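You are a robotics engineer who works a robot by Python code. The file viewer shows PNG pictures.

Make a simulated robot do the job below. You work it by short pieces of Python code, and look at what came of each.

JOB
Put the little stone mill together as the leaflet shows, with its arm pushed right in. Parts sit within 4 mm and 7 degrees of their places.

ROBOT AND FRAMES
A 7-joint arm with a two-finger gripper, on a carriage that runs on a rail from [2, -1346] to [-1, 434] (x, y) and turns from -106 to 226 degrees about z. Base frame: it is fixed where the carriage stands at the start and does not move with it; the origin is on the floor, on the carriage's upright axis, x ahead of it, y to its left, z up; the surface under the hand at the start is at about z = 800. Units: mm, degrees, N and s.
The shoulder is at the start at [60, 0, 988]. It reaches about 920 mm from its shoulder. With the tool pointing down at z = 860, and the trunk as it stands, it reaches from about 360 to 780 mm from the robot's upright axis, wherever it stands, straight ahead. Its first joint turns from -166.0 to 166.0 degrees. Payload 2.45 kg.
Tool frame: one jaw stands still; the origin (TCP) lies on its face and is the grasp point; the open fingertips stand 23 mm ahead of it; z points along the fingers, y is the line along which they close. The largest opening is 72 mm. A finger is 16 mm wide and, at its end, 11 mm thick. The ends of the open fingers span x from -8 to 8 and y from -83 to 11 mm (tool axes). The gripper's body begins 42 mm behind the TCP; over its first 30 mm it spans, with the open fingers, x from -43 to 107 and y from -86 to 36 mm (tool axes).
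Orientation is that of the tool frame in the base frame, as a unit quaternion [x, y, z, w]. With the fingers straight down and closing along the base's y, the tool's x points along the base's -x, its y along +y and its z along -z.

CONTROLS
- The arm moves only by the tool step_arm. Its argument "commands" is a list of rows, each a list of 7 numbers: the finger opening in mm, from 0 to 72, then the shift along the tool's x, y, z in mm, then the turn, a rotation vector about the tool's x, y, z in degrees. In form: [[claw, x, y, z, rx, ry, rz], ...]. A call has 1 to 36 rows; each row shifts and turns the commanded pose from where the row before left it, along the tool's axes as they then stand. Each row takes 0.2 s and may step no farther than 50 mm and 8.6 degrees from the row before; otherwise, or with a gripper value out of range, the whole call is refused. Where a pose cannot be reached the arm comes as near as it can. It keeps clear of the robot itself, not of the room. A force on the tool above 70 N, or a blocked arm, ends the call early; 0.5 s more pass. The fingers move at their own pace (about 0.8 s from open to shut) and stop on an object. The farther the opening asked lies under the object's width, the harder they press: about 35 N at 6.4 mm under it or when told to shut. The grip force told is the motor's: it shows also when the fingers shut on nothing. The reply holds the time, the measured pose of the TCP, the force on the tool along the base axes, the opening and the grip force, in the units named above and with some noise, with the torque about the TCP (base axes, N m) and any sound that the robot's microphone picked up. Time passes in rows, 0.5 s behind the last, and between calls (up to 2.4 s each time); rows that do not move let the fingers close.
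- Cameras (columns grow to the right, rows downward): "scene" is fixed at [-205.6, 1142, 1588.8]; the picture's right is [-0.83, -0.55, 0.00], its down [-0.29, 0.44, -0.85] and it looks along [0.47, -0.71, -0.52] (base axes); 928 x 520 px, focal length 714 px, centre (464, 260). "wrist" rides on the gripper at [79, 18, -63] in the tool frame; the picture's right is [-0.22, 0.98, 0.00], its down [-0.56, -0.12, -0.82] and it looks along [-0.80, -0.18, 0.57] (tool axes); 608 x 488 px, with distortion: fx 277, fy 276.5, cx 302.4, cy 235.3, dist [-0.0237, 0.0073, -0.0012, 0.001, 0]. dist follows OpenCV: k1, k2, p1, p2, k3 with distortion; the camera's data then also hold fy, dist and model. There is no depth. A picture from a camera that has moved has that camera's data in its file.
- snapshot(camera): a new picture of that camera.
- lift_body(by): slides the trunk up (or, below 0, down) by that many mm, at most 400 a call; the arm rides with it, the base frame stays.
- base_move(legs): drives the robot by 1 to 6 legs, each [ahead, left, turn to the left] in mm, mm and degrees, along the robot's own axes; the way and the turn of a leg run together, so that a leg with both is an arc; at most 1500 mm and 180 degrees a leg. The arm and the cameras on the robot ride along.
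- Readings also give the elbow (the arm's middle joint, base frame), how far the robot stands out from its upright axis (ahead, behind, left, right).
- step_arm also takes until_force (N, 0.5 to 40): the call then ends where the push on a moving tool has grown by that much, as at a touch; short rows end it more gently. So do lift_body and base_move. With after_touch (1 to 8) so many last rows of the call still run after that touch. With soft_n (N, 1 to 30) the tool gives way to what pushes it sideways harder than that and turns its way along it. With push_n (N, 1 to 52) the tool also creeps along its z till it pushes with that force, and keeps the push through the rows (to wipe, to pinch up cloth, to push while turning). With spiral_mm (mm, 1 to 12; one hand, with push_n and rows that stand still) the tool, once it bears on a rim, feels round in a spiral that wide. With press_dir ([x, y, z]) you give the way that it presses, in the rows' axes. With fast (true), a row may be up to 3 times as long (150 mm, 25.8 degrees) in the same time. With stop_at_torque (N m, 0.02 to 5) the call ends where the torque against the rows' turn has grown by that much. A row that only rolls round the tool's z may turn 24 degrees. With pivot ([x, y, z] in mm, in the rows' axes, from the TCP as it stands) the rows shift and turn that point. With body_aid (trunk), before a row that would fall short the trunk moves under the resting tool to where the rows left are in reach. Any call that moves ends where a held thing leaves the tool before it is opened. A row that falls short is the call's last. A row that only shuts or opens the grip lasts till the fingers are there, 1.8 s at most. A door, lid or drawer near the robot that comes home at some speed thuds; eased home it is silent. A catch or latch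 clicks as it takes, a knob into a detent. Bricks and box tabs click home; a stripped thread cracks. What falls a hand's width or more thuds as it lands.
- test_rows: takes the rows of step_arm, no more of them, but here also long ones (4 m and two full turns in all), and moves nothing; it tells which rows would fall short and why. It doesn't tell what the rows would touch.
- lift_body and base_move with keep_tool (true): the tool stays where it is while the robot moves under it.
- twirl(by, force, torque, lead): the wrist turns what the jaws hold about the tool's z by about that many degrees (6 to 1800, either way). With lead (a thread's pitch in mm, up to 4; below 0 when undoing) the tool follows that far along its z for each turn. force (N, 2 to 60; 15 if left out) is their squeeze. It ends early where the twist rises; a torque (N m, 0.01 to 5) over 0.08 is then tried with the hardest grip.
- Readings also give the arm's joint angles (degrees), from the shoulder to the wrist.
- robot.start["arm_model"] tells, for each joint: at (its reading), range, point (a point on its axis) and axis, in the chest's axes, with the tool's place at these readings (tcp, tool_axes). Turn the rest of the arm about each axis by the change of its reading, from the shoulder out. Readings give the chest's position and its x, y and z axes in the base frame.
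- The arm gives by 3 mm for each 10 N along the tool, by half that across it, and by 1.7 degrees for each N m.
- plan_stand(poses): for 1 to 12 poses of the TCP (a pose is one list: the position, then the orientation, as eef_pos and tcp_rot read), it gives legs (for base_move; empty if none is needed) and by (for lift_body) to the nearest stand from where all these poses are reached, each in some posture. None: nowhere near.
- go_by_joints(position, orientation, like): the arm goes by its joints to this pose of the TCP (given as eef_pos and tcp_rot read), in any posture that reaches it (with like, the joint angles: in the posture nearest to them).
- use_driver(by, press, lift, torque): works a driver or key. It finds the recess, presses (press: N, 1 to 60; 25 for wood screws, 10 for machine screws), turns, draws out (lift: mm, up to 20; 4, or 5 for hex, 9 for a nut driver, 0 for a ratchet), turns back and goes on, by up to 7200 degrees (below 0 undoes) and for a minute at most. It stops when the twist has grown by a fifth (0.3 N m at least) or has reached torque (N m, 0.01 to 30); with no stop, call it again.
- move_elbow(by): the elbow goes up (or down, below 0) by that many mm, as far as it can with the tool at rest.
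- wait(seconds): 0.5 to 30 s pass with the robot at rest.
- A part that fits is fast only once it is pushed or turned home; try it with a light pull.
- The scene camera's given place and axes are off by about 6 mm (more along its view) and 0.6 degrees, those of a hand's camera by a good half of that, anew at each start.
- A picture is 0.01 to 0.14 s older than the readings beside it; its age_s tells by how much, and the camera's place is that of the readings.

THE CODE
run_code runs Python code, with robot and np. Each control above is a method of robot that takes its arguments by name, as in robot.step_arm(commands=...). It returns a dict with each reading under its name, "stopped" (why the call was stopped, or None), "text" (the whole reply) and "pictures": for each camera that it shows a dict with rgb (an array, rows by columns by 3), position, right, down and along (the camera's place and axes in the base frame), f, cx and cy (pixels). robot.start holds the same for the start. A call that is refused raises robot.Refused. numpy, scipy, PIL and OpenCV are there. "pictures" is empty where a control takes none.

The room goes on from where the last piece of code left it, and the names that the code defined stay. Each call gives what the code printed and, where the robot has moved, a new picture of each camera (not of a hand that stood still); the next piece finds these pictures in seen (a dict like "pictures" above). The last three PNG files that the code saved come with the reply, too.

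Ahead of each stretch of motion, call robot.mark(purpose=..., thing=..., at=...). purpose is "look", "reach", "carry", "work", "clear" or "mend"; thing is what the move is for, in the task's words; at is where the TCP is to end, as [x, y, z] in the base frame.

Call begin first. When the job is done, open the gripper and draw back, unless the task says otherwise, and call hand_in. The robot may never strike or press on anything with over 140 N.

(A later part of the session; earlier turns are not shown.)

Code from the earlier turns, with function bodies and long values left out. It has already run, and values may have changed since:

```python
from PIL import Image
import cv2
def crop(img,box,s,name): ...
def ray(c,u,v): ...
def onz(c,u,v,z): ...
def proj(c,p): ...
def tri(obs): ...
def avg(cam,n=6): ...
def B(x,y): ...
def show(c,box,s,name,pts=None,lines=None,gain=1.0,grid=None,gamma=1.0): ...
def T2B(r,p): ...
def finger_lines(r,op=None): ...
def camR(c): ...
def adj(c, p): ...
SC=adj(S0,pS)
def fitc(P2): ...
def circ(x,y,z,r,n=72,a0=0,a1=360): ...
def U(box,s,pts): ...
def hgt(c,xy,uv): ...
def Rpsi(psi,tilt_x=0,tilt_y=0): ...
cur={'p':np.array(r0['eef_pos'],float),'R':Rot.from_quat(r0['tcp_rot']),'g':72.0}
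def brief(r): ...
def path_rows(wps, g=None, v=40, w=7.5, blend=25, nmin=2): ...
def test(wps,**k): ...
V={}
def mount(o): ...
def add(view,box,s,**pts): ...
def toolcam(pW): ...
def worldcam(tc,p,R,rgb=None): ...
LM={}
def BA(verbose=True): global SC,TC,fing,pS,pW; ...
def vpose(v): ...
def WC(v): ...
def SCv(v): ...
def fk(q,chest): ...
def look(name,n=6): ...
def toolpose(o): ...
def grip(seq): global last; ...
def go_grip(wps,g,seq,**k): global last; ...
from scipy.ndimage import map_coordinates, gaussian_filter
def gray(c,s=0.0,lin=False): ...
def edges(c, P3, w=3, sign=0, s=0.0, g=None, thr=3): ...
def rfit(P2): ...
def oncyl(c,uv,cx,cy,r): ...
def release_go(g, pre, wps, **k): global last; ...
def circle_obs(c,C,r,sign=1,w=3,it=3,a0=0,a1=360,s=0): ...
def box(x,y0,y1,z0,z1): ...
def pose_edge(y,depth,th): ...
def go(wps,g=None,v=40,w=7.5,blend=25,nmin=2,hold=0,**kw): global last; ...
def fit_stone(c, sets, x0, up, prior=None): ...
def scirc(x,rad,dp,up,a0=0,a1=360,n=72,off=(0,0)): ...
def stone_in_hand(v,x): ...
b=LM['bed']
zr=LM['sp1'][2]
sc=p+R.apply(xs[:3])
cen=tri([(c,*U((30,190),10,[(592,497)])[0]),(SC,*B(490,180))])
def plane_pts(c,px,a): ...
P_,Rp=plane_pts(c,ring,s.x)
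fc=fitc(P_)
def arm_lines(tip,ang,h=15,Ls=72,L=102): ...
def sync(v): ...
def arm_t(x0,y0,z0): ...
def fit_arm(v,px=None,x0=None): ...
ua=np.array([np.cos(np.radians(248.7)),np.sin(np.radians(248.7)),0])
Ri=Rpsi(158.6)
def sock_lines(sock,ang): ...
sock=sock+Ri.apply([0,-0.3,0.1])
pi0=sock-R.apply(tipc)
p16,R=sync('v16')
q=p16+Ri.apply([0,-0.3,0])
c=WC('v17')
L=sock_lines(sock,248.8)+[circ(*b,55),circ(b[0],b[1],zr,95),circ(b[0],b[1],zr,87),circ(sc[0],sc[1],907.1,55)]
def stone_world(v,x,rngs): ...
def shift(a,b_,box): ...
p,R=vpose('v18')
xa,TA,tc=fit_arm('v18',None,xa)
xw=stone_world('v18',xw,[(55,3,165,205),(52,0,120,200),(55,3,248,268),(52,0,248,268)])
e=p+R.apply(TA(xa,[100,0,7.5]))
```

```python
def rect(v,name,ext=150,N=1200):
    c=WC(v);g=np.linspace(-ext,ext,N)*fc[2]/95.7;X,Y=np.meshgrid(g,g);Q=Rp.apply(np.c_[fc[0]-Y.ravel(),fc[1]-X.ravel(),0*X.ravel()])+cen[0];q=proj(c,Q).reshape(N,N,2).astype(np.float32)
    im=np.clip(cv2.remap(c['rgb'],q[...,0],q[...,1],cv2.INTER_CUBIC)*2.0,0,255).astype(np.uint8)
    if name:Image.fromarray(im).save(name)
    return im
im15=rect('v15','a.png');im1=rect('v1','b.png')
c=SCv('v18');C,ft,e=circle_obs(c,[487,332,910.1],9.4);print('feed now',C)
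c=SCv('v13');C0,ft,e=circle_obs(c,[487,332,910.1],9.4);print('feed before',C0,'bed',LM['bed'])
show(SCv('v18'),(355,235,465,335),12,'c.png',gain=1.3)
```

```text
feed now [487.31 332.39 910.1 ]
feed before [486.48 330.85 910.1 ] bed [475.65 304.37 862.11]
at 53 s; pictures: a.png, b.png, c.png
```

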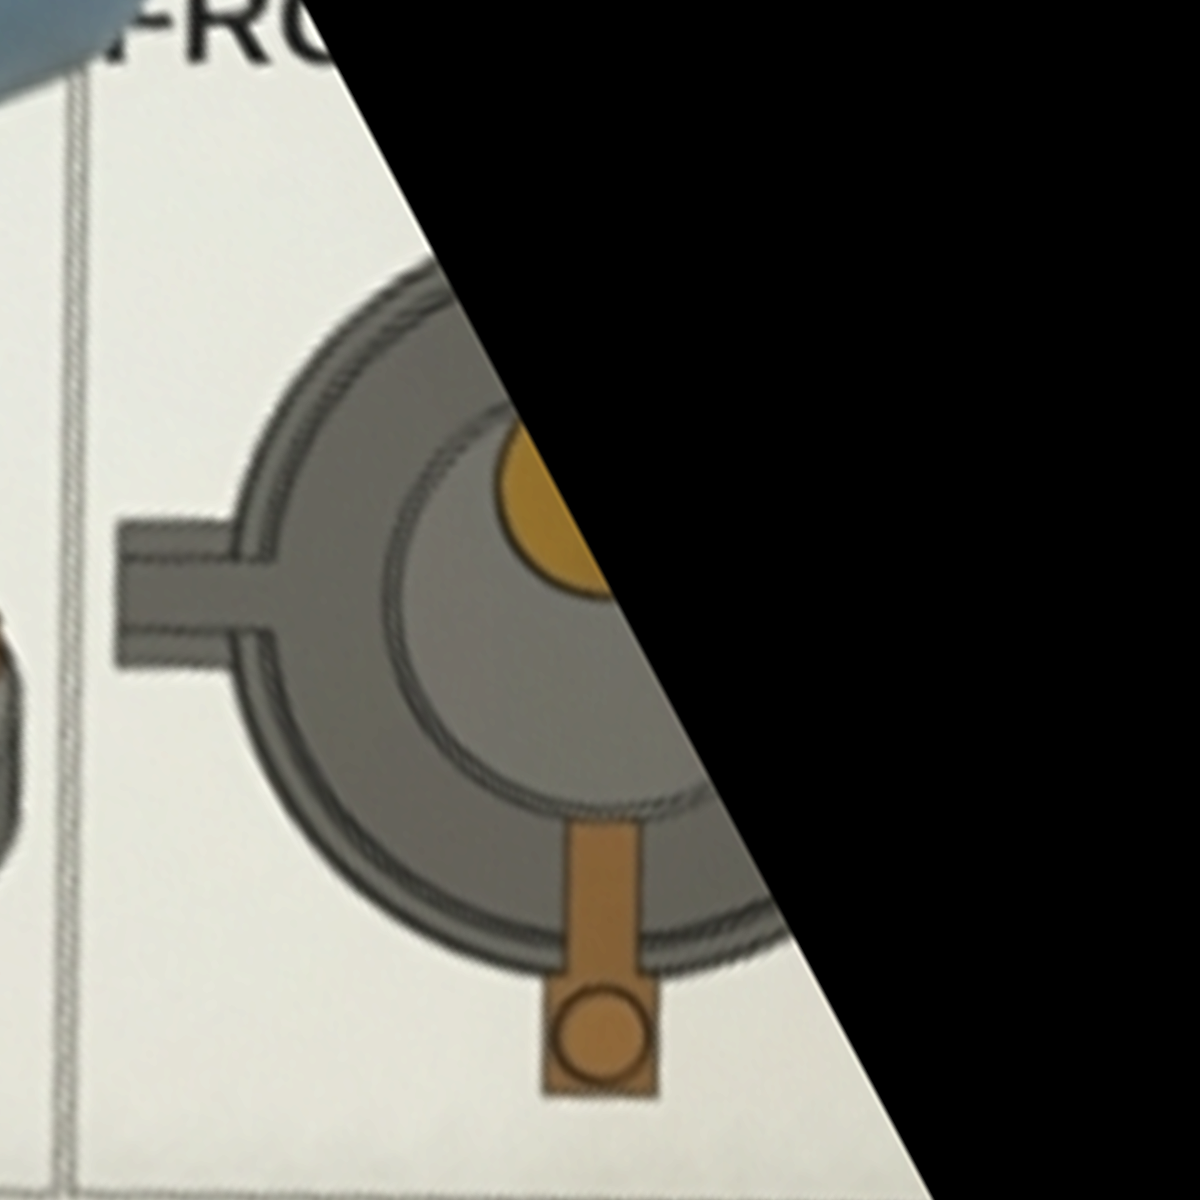

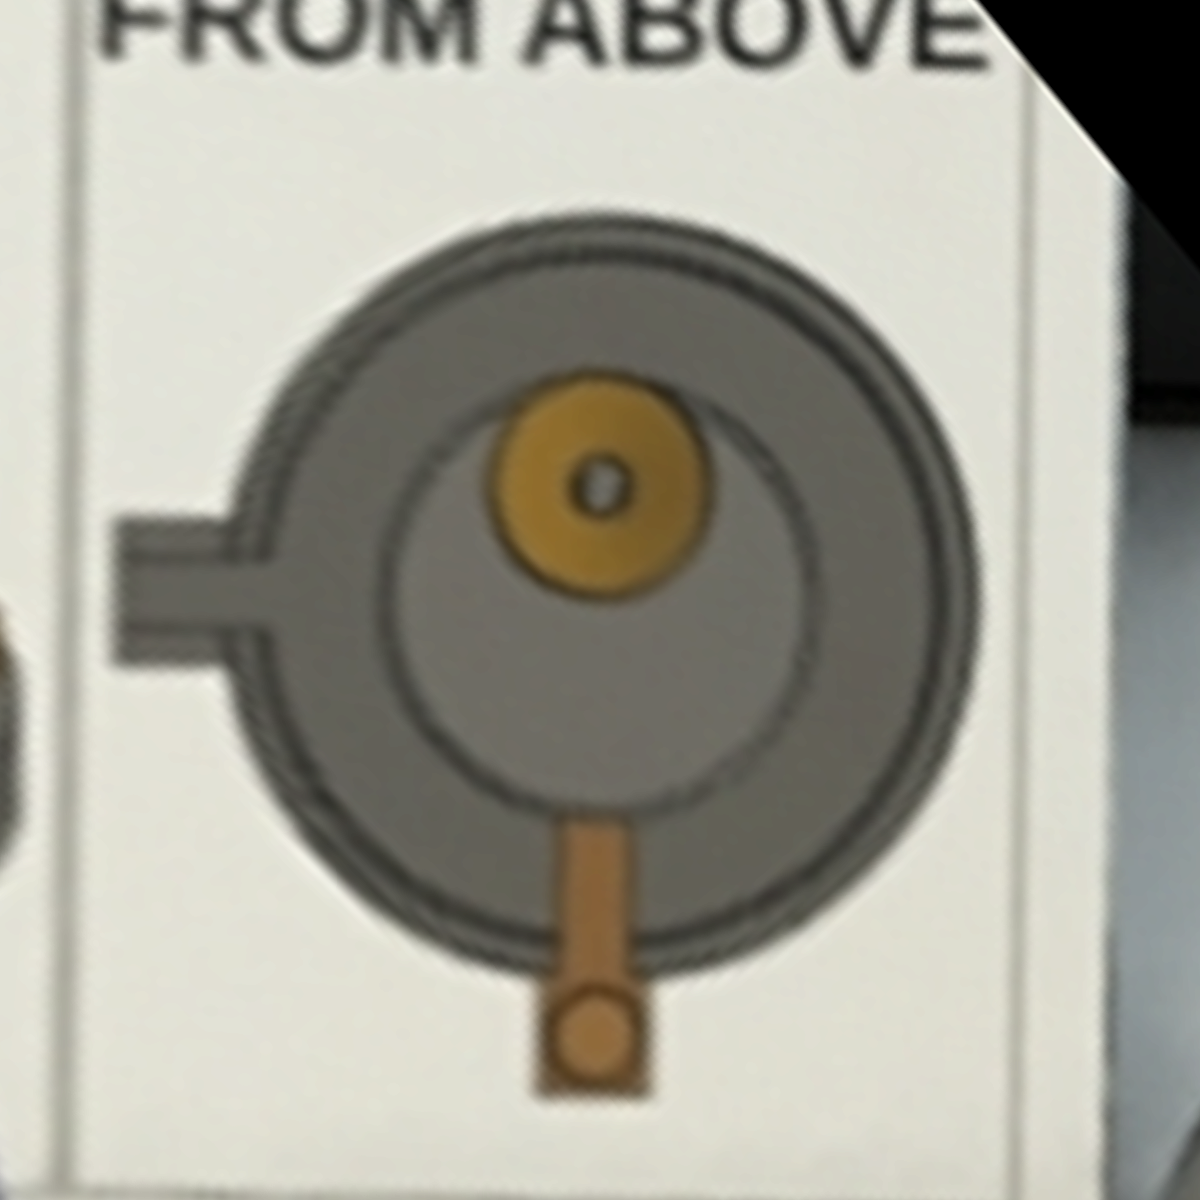

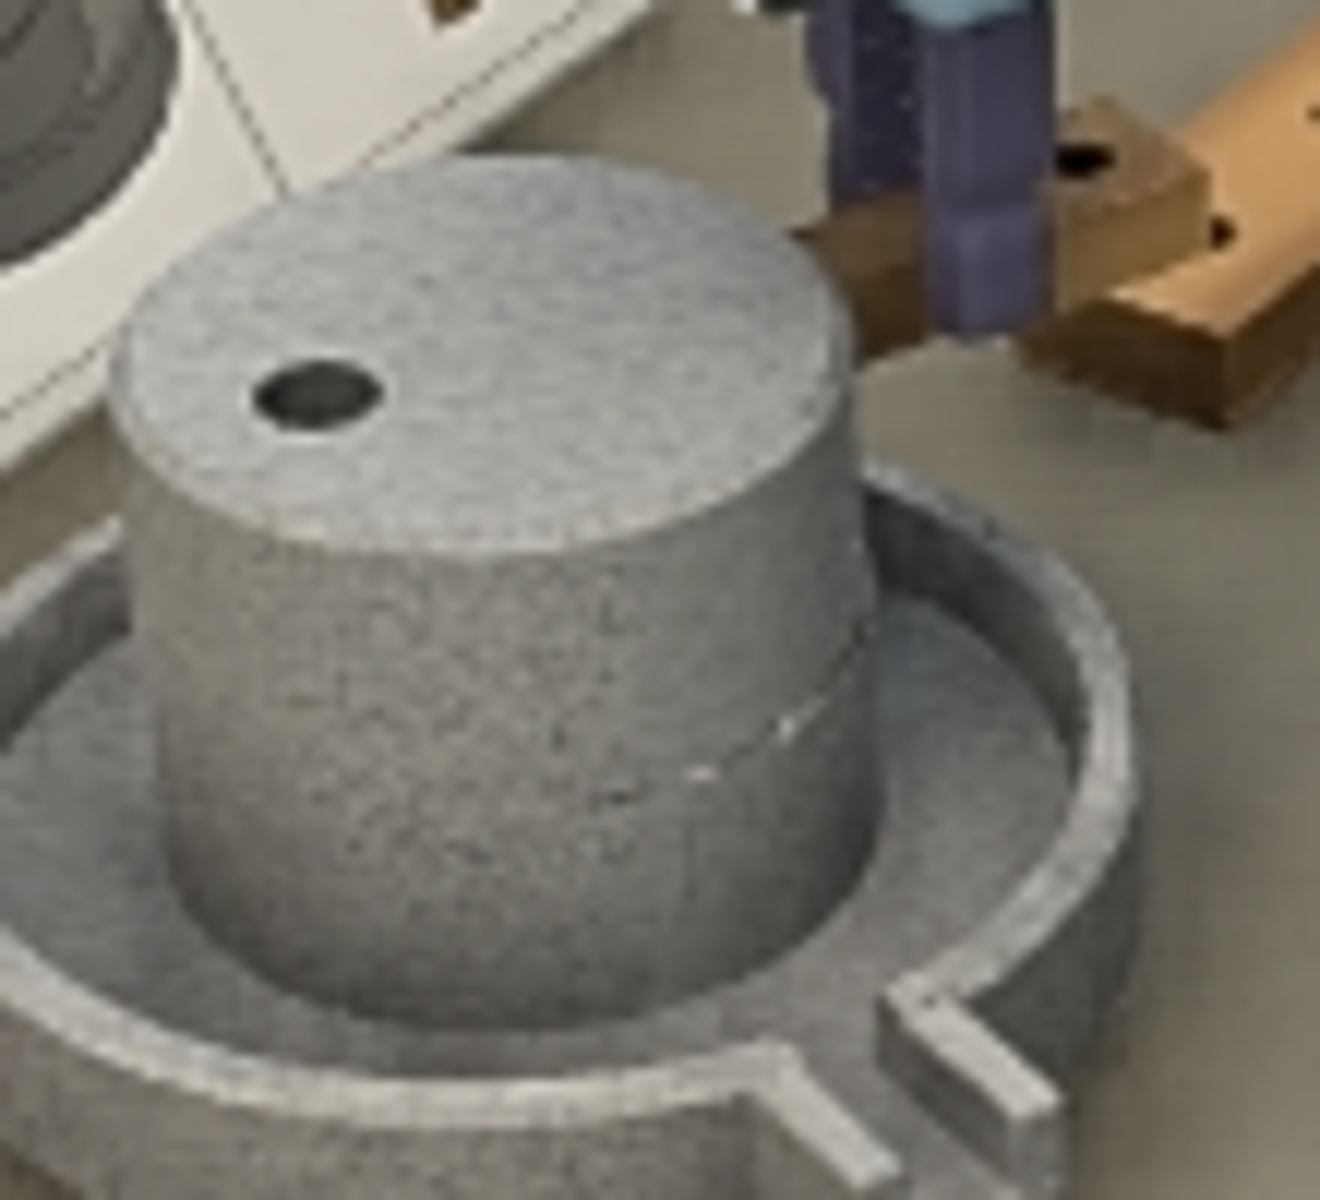

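```python
def profile(c,xy,zs,r0,w=4):
    out=[]
    d=np.array(xy)-c['position'][:2];d/=np.linalg.norm(d);n=np.array([-d[1],d[0]])
    g=gaussian_filter(c['rgb'][...,0].astype(float)/(c['rgb'][...,2]+8.),.3)
    for z in zs:
        ts=np.arange(-r0,r0,.1);q=proj(c,np.c_[xy[0]+ts*n[0],xy[1]+ts*n[1],0*ts+z]);pr=map_coordinates(g,[q[:,1],q[:,0]],order=3,prefilter=False);dd=np.gradient(pr)
        a,b_=ts[np.argmax(dd)],ts[np.argmin(dd)];out.append([z,(a+b_)/2,b_-a])
    return np.array(out),n
hx=np.array([379.1,137.9])
for nm,c in(('S',SC),('v1',WC('v1')),('v2',WC('v2')),('v3',WC('v3'))):
    pr,n=profile(c,hx,[803,807,818,825,835,845,855,862,868,874,879] if nm in('S','v1') else [803,807,818,822],20);print(nm,n);print(pr.T)
HL=lambda x,y,z0=800.3:[circ(x,y,z0+a,r_) for a,r_ in((0,4),(1,5),(14,5),(14,9),(70,12),(81,12),(84,9))]
show(WC('v1'),(325,160,390,250),12,'a.png',gain=2,lines=HL(*hx))
show(WC('v3'),(345,230,405,300),14,'b.png',gain=2.5,lines=HL(*hx)[:4])
show(SC,(475,240,505,292),22,'c.png',gain=1.3,lines=HL(*hx))
```

```text
S [0.86 0.51]
[[803.   807.   818.   825.   835.   845.   855.   862.   868.   874.
  879.  ]
 [ -1.    -0.9   -0.75  -0.5   -1.    -0.65  -0.85  -0.55  -0.65  -0.4
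    0.4 ]
 [  7.8    8.    15.9   16.2   16.8   19.1   21.3   21.9   21.3   21.2
   23.2 ]]
v1 [-1.   -0.03]
[[803.   807.   818.   825.   835.   845.   855.   862.   868.   874.
  879.  ]
 [  0.85   0.95   0.75   0.75   0.7    0.75   0.9    0.7    0.6    0.65
    0.6 ]
 [  7.3    8.1   16.1   16.1   17.2   19.1   21.6   22.    21.4   21.3
   21.4 ]]
v2 [-1.   -0.05]
[[803.   807.   818.   822.  ]
 [  0.55   0.35   0.75   0.65]
 [  7.5    7.7   16.5   16.7 ]]
v3 [-1.   -0.06]
[[803.   807.   818.   822.  ]
 [  0.5    0.5    0.45   0.5 ]
 [  8.     8.2   16.7   16.6 ]]
at 53 s; pictures: a.png, b.png, c.png
```

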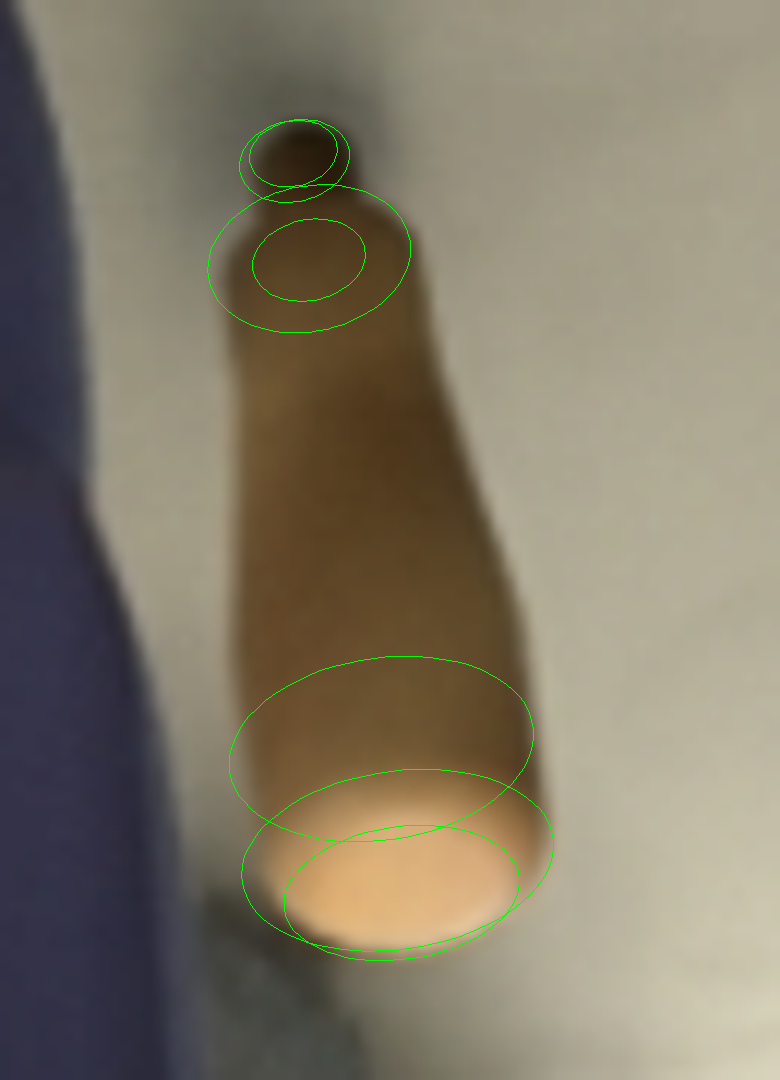

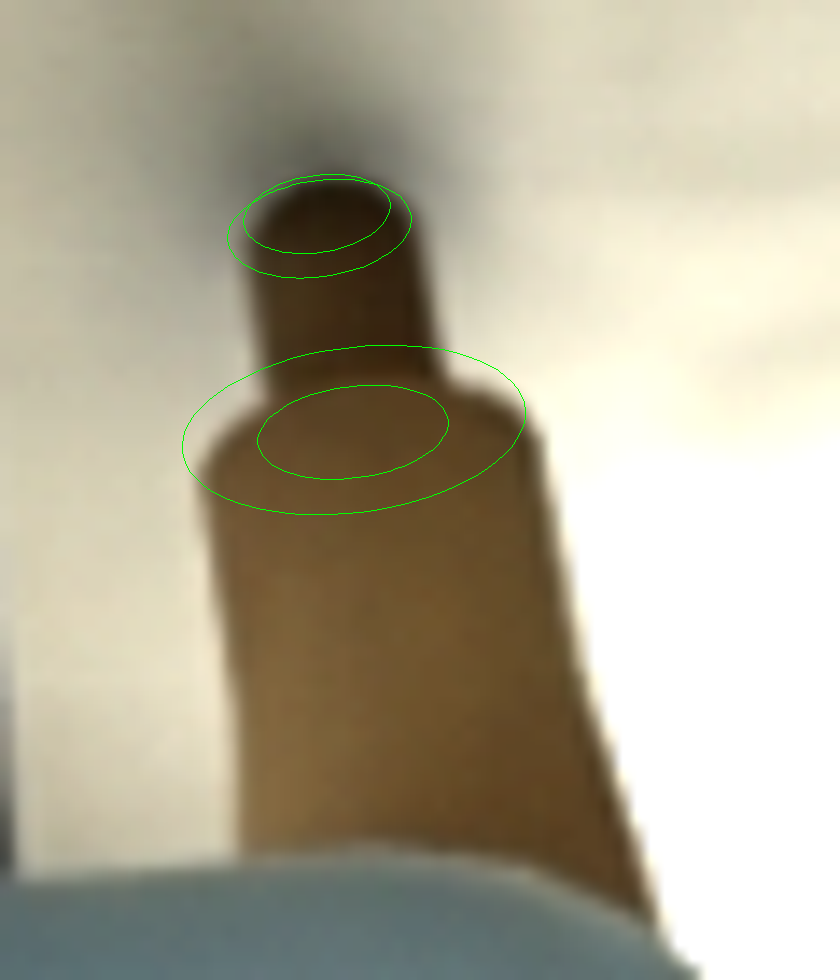

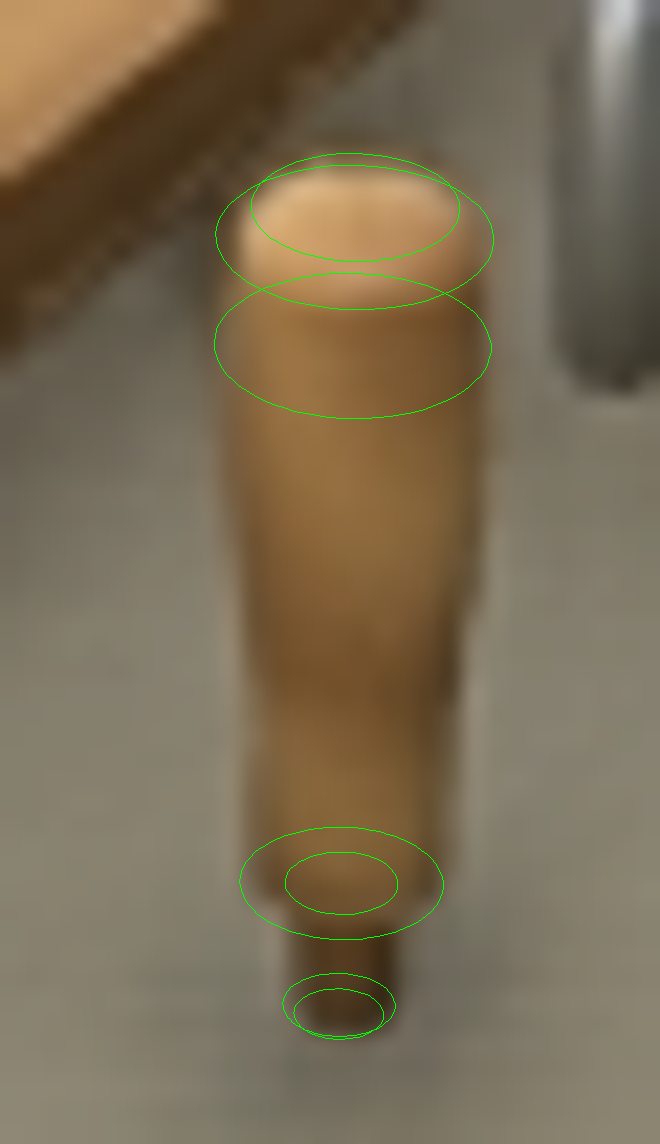

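```python
p,R=sync('v18');hx=np.array([378.45,137.6])
robot.mark(purpose='clear',thing='the wooden arm',at=(p+[0,0,30]).tolist())
r=robot.step_arm(commands=[[44,0,0,0,0,0,0],[44,0,2.2,0,0,0,0]]);brief(r)
cur['p']=cur['p']+cur['R'].apply([0,2.2,0]);cur['g']=44
phd=np.r_[hx,873]-Ri.apply([0,-11.3,0]);q=phd+Ri.apply([0,4.5,0])
robot.mark(purpose='reach',thing='the handle',at=phd.tolist())
r=go([(cur['p']+[0,0,32],None),([q[0],q[1],938],Ri),([q[0],q[1],890],Ri)],v=24,blend=14)
o=look('v19');c=WC('v19');p,R=vpose('v19');print(p,cur['p'])
HL=lambda x,y,z0=800.4:[circ(x,y,z0+a,r_) for a,r_ in((1,4.5),(15,8.5),(60,11.3),(80,10.5),(82.5,8))]
show(c,(200,50,400,300),5.5,'a.png',gain=2.2,lines=HL(*hx))
show(SCv('v19'),(355,200,525,335),8,'b.png',gain=1.3)
```

```text
t 54.5 pos [437.1, 237.6, 913.5] psi 158.7 z [0.001, -0.004, -1.0] F [-1.0, 0.5, 0.0] M [0.02, 0.01, 0.01] op 43.5 ff 0.0 stop None
    joint angles: [-20.4, 28.2, 15.1, 115.8, -23.3, 43.7, -36.7]
    joints allow a turn about the tool's z of: [350.0, -160.0]
t 57.1 pos [363.9, 143.9, 888.6] psi 158.7 z [0.001, -0.004, -1.0] F [-0.4, -0.7, 0.3] M [-0.02, 0.01, 0.01] op 43.5 ff 0.0 stop None
    joint angles: [-13.9, 20.9, 13.7, 137.2, -19.6, 26.6, -36.9]
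    joints allow a turn about the tool's z of: [360.0, -180.0]
[363.83 144.46 889.09] [363.74 143.37 890.  ]
at 57 s; pictures: scene, wrist, a.png, b.png
```

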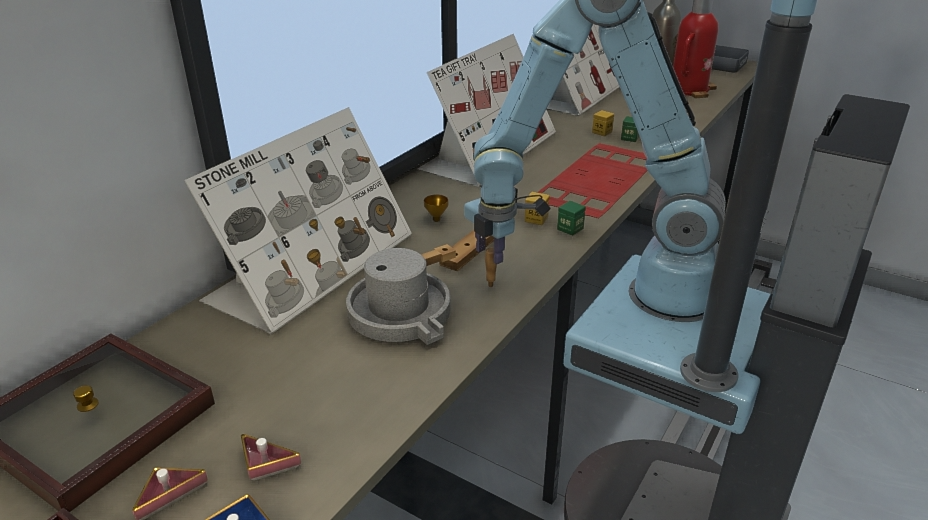

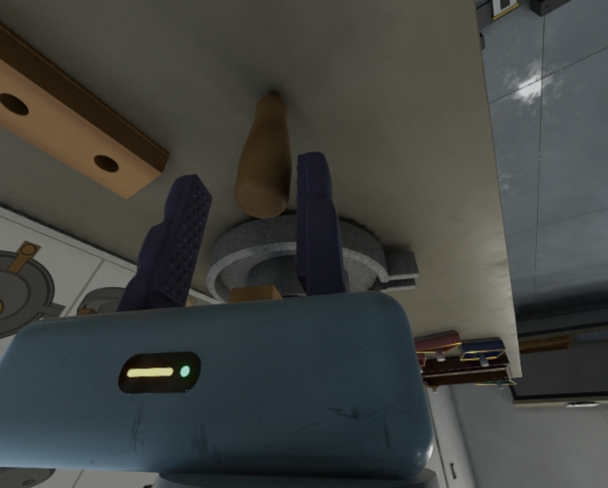

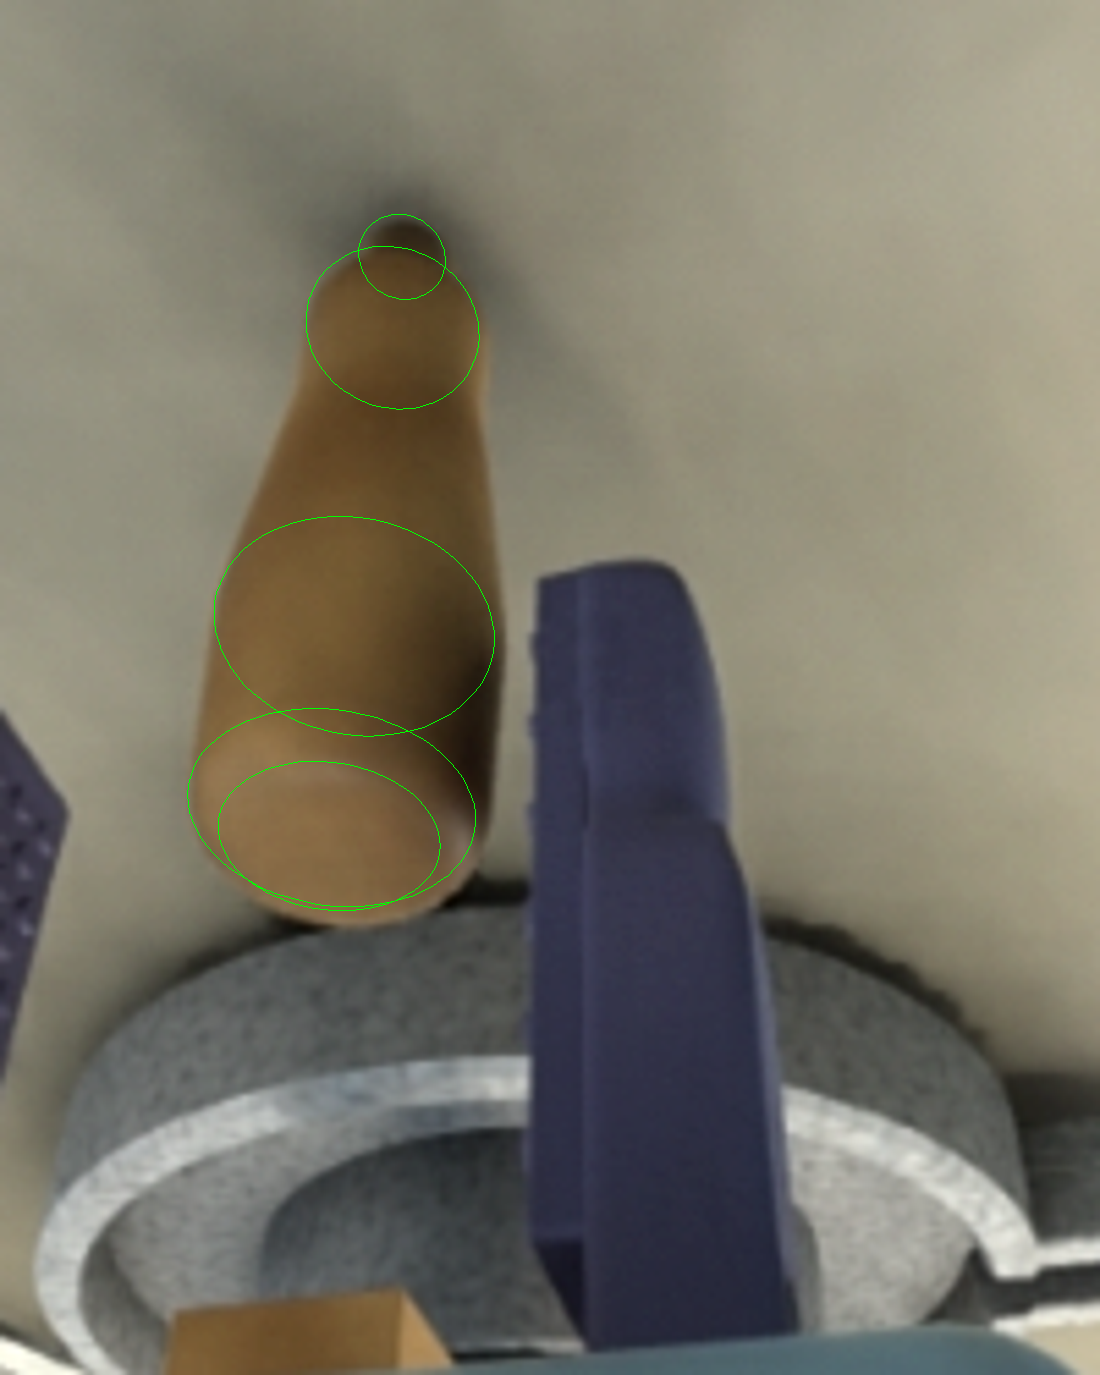

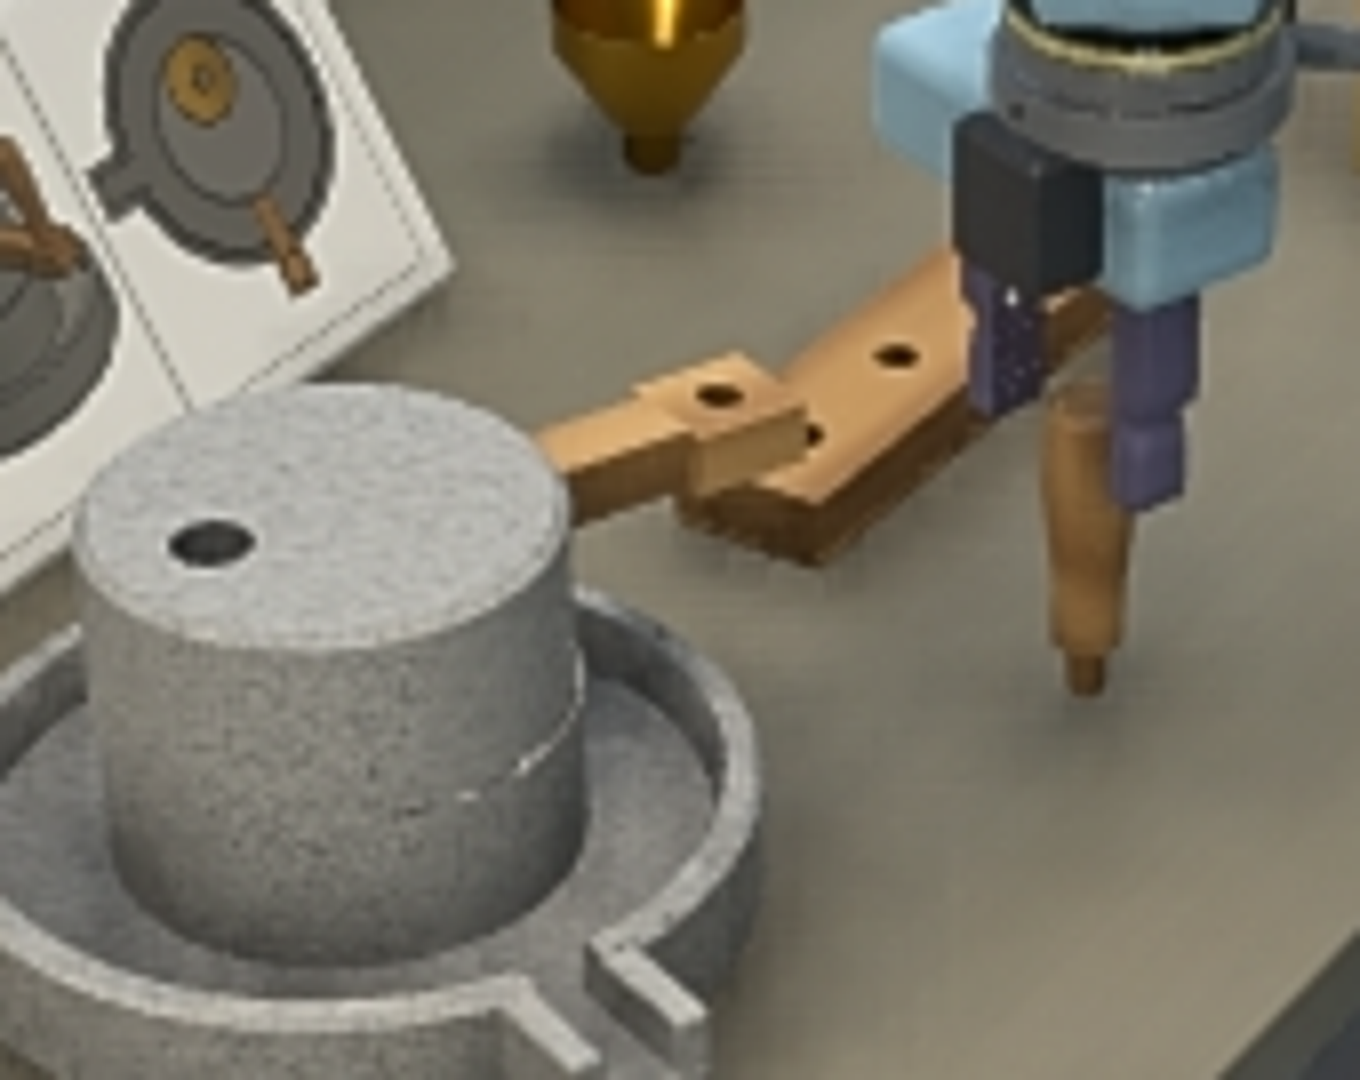

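```python
p,R=sync('v19')
q=p+Ri.apply([0.5,-3.5,16])
robot.mark(purpose='reach',thing='the handle',at=q.tolist())
r=go_grip([(q,None)],33,[28,24.5,12,12],v=9)
o=look('v20');c=WC('v20');p,R=vpose('v20');print(p,cur['p'],R.inv().apply(np.r_[hx,800.4]-p))
HT=lambda x,y,zb:[circ(x,y,zb-a,r_) for a,r_ in((1,4.5),(15,8.5),(60,11.5),(80,10.7),(83,8))]
tc=dict(TC);tc['rgb']=c['rgb']
show(tc,(220,70,360,280),7,'a.png',gain=2.5,lines=HT(0,-11,p[2]-800.4))
c=SCv('v20')
for z in(899,900,901,902):
    C,ft,e=circle_obs(c,onz(c,*U((355,200),8,[(718,395)])[0],z),5.4,w=2);print(C,np.linalg.norm(C[:2]-[476.85,306.3]))
```

```text
t 59.5 pos [366.5, 141.5, 873.3] psi 158.7 z [-0.002, -0.004, -1.0] F [1.2, -0.3, -0.1] M [0.01, -0.04, -0.05] op 22.0 ff 34.4 stop None
    mean force: [-0.04, 0.28, -0.04]
    joint angles: [-14.7, 23.4, 12.2, 137.6, -20.4, 23.4, -35.2]
    joints allow a turn about the tool's z of: [360.0, -180.0]
[366.38 141.95 873.38] [366.91 142.71 873.09] [ -0.64 -12.74  72.99]
[439.08 205.34 899.  ] 107.79051194821008
[438.15 206.72 900.  ] 106.83117169300267
[437.19 208.06 901.  ] 105.93857789705365
[436.25 209.43 902.  ] 105.02964316183738
at 60 s; pictures: scene, wrist, a.png
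```

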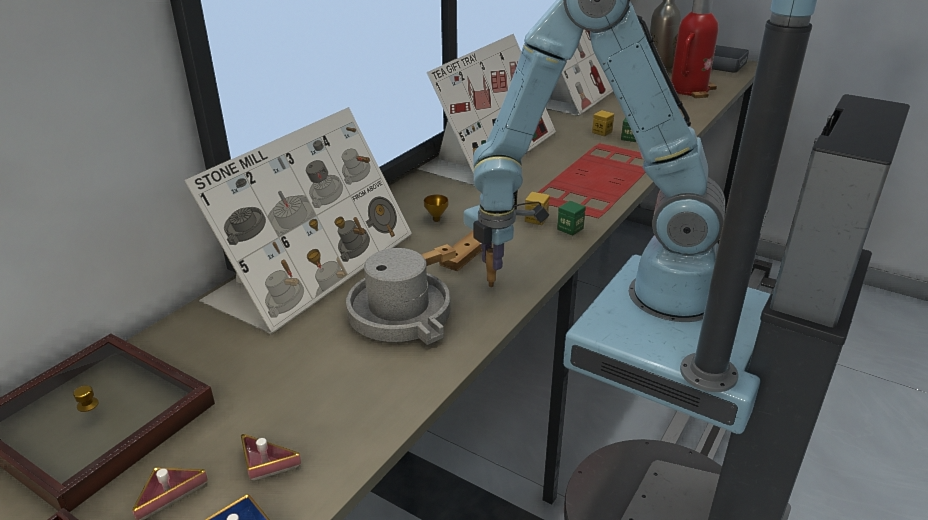

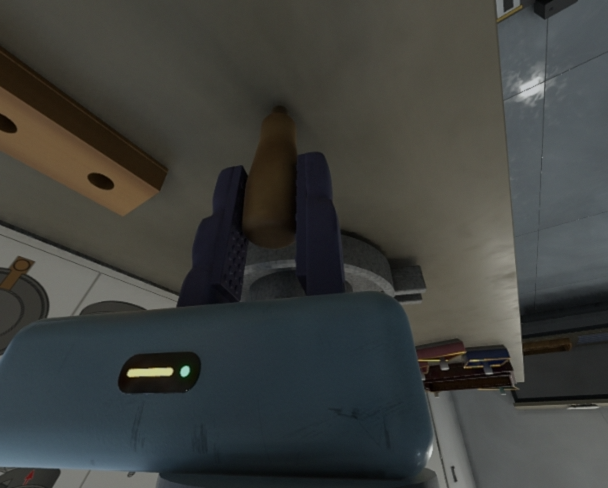

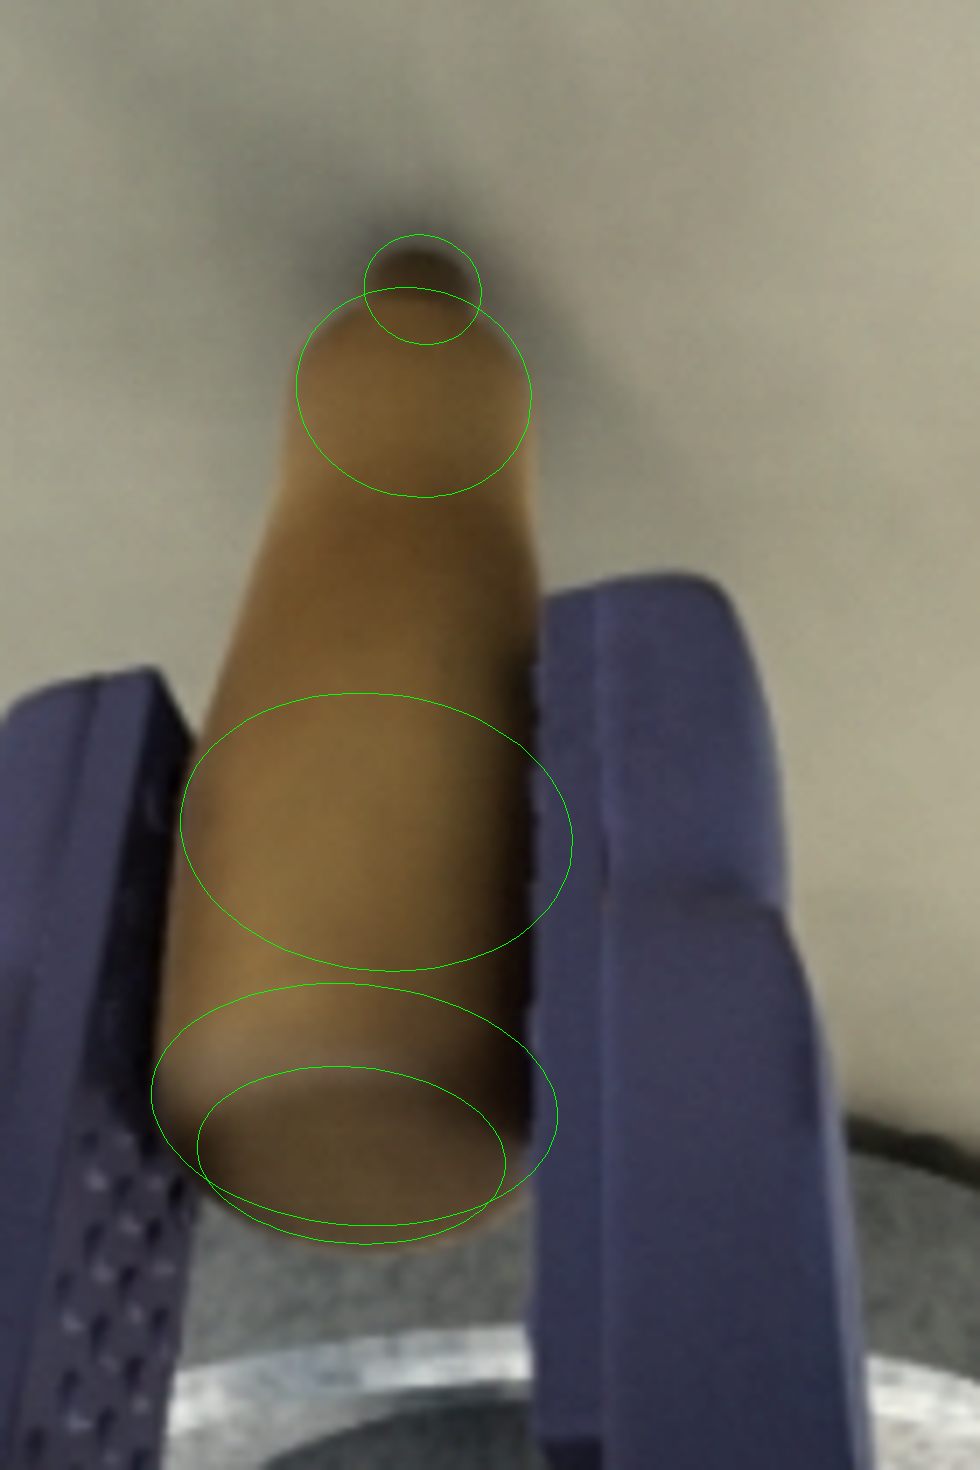

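```python
p,R=sync('v20')
peg=np.array([-0.7,-11.3,73]);ahole=np.array([438.3,206.5,899.8]);ph0=ahole-Ri.apply(peg)
robot.mark(purpose='carry',thing='the handle',at=(ph0-[0,0,15]).tolist())
r=go([([p[0]+3,p[1]+3,990],None),(ph0+[-8,-7,38],None),(ph0+[0,0,22],None)],v=30,blend=22)
o=look('v21');c=WC('v21');p,R=vpose('v21');print(p,cur['p'])
tc=dict(TC);tc['rgb']=c['rgb']
show(tc,(230,45,330,165),10,'a.png',gain=2.5,lines=HT(*peg)[:2]+[R.inv().apply(circ(*ahole,5.6)-p)])
show(SCv('v21'),(410,180,480,275),12,'b.png',gain=1.3,lines=[p+R.apply(l) for l in HT(*peg)[:2]]+[circ(*ahole,5.6)])
```

```text
t 62.0 pos [427.8, 210.6, 995.2] psi 158.7 z [-0.002, -0.004, -1.0] F [0.6, -0.1, -0.5] M [-0.01, -0.03, 0.01] op 22.0 ff 34.9 stop None
    joint angles: [-13.9, 18.1, 19.4, 114.8, -23.2, 56.7, -46.0]
    joints allow a turn about the tool's z of: [360.0, -160.0]
[427.62 210.19 995.11] [427.52 209.97 994.8 ]
at 62 s; pictures: scene, wrist, a.png, b.png
```

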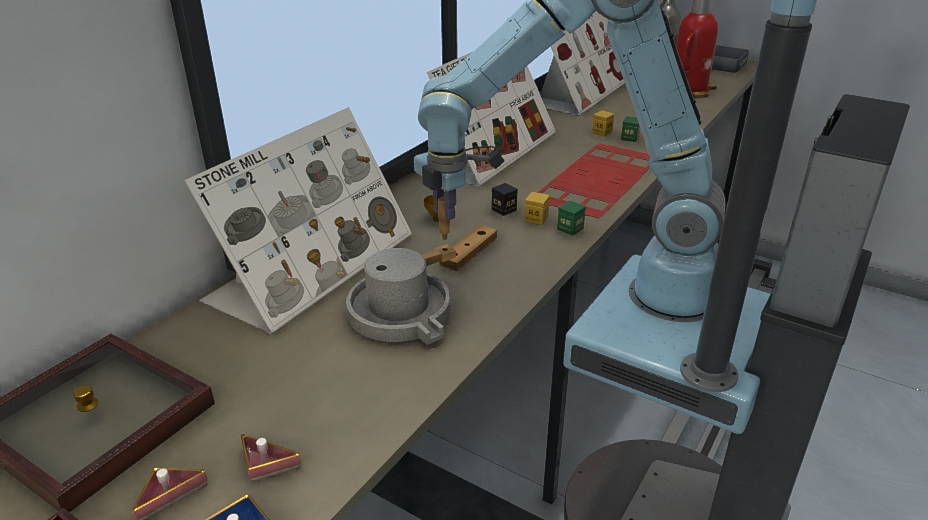

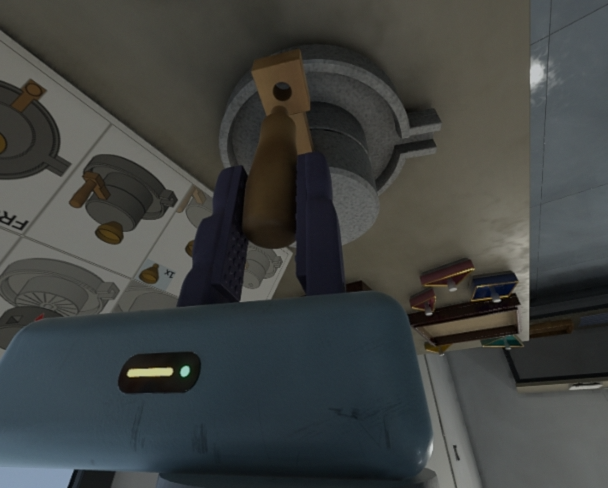

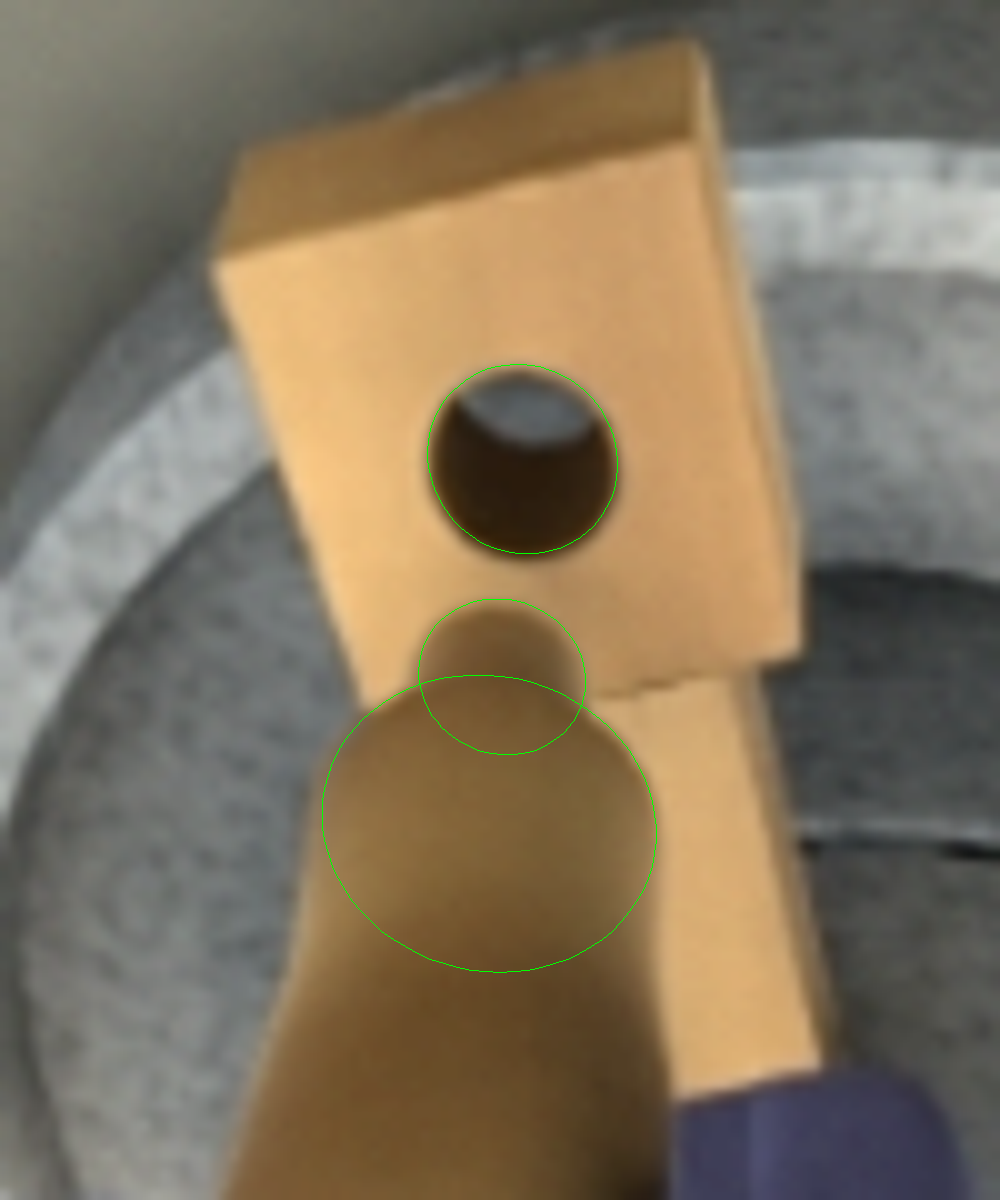

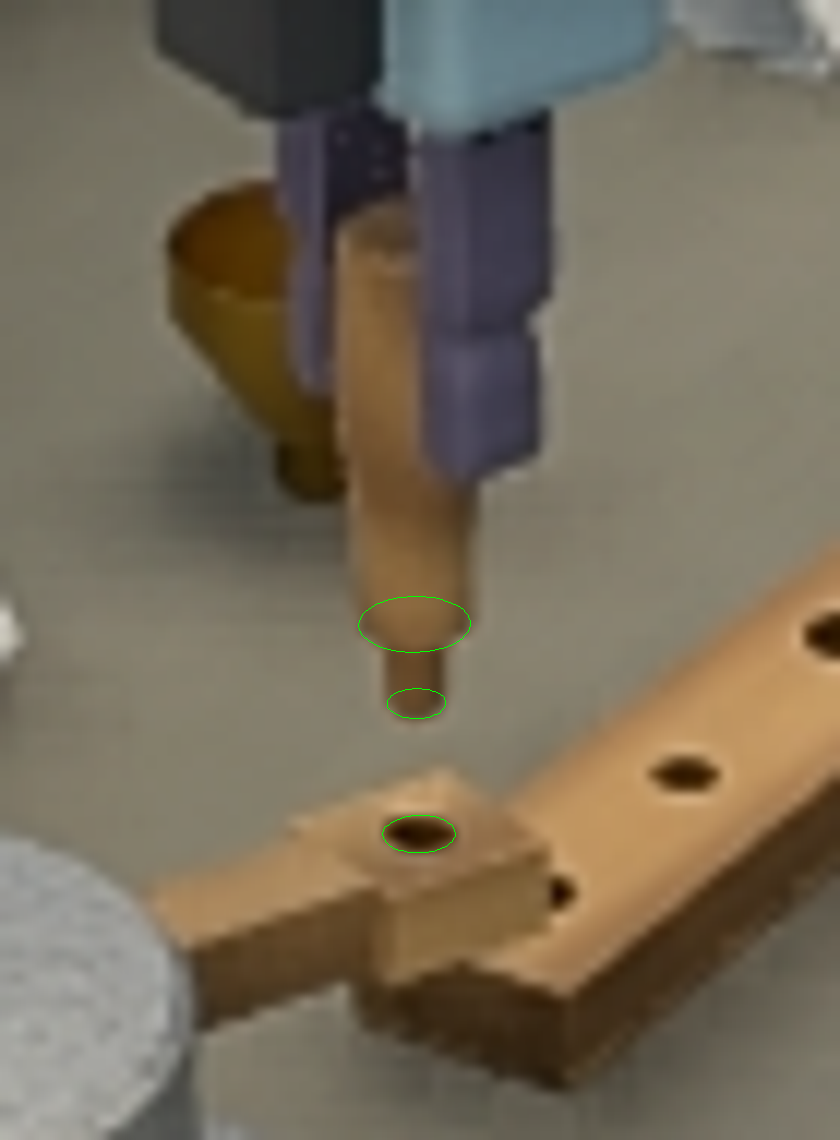

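```python
p,R=sync('v21')
C,ft,e=circle_obs(WC('v21'),ahole,5.6);print(C,R.inv().apply(C-p))
d=C-(p+R.apply([-0.8,-11.4,73]));print(d)
q=p+d
robot.mark(purpose='carry',thing='the handle',at=(q-[0,0,15]).tolist())
r=go([(q+[0,0,6],None),(q-[0,0,15.8],None)],v=4,blend=2,until_force=3)
o=look('v22');c=WC('v22');p,R=vpose('v22');print(p,cur['p'],'peg bottom',p+R.apply(peg))
tc=dict(TC);tc['rgb']=c['rgb']
show(tc,(230,60,330,180),10,'a.png',gain=2.5)
show(SCv('v22'),(400,195,480,285),12,'b.png',gain=1.3)
```

```text
[438.5 206.8 899.8] [ -1.2  -11.28  95.32]
[  0.02   0.32 -22.32]
t 64.3 pos [427.4, 209.5, 971.9] psi 158.7 z [-0.002, -0.004, -1.0] F [0.4, -0.9, -0.4] M [0.02, 0.03, -0.01] op 22.0 ff 35.2 stop stopped in row 9: the force on the tool changed by as much as was asked; the commanded pose now lies on the row's line, as far along as the tool got
    joint angles: [-14.5, 20.4, 18.9, 116.5, -23.1, 52.1, -43.5]
    joints allow a turn about the tool's z of: [360.0, -160.0]
    stopped in row 9: the force on the tool changed by as much as was asked; the commanded pose now lies on the row's line, as far along as the tool got
[427.78 210.17 971.21] [427.64 210.51 971.88] peg bottom [438.57 206.53 898.22]
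at 64 s; pictures: scene, wrist, a.png, b.png
```

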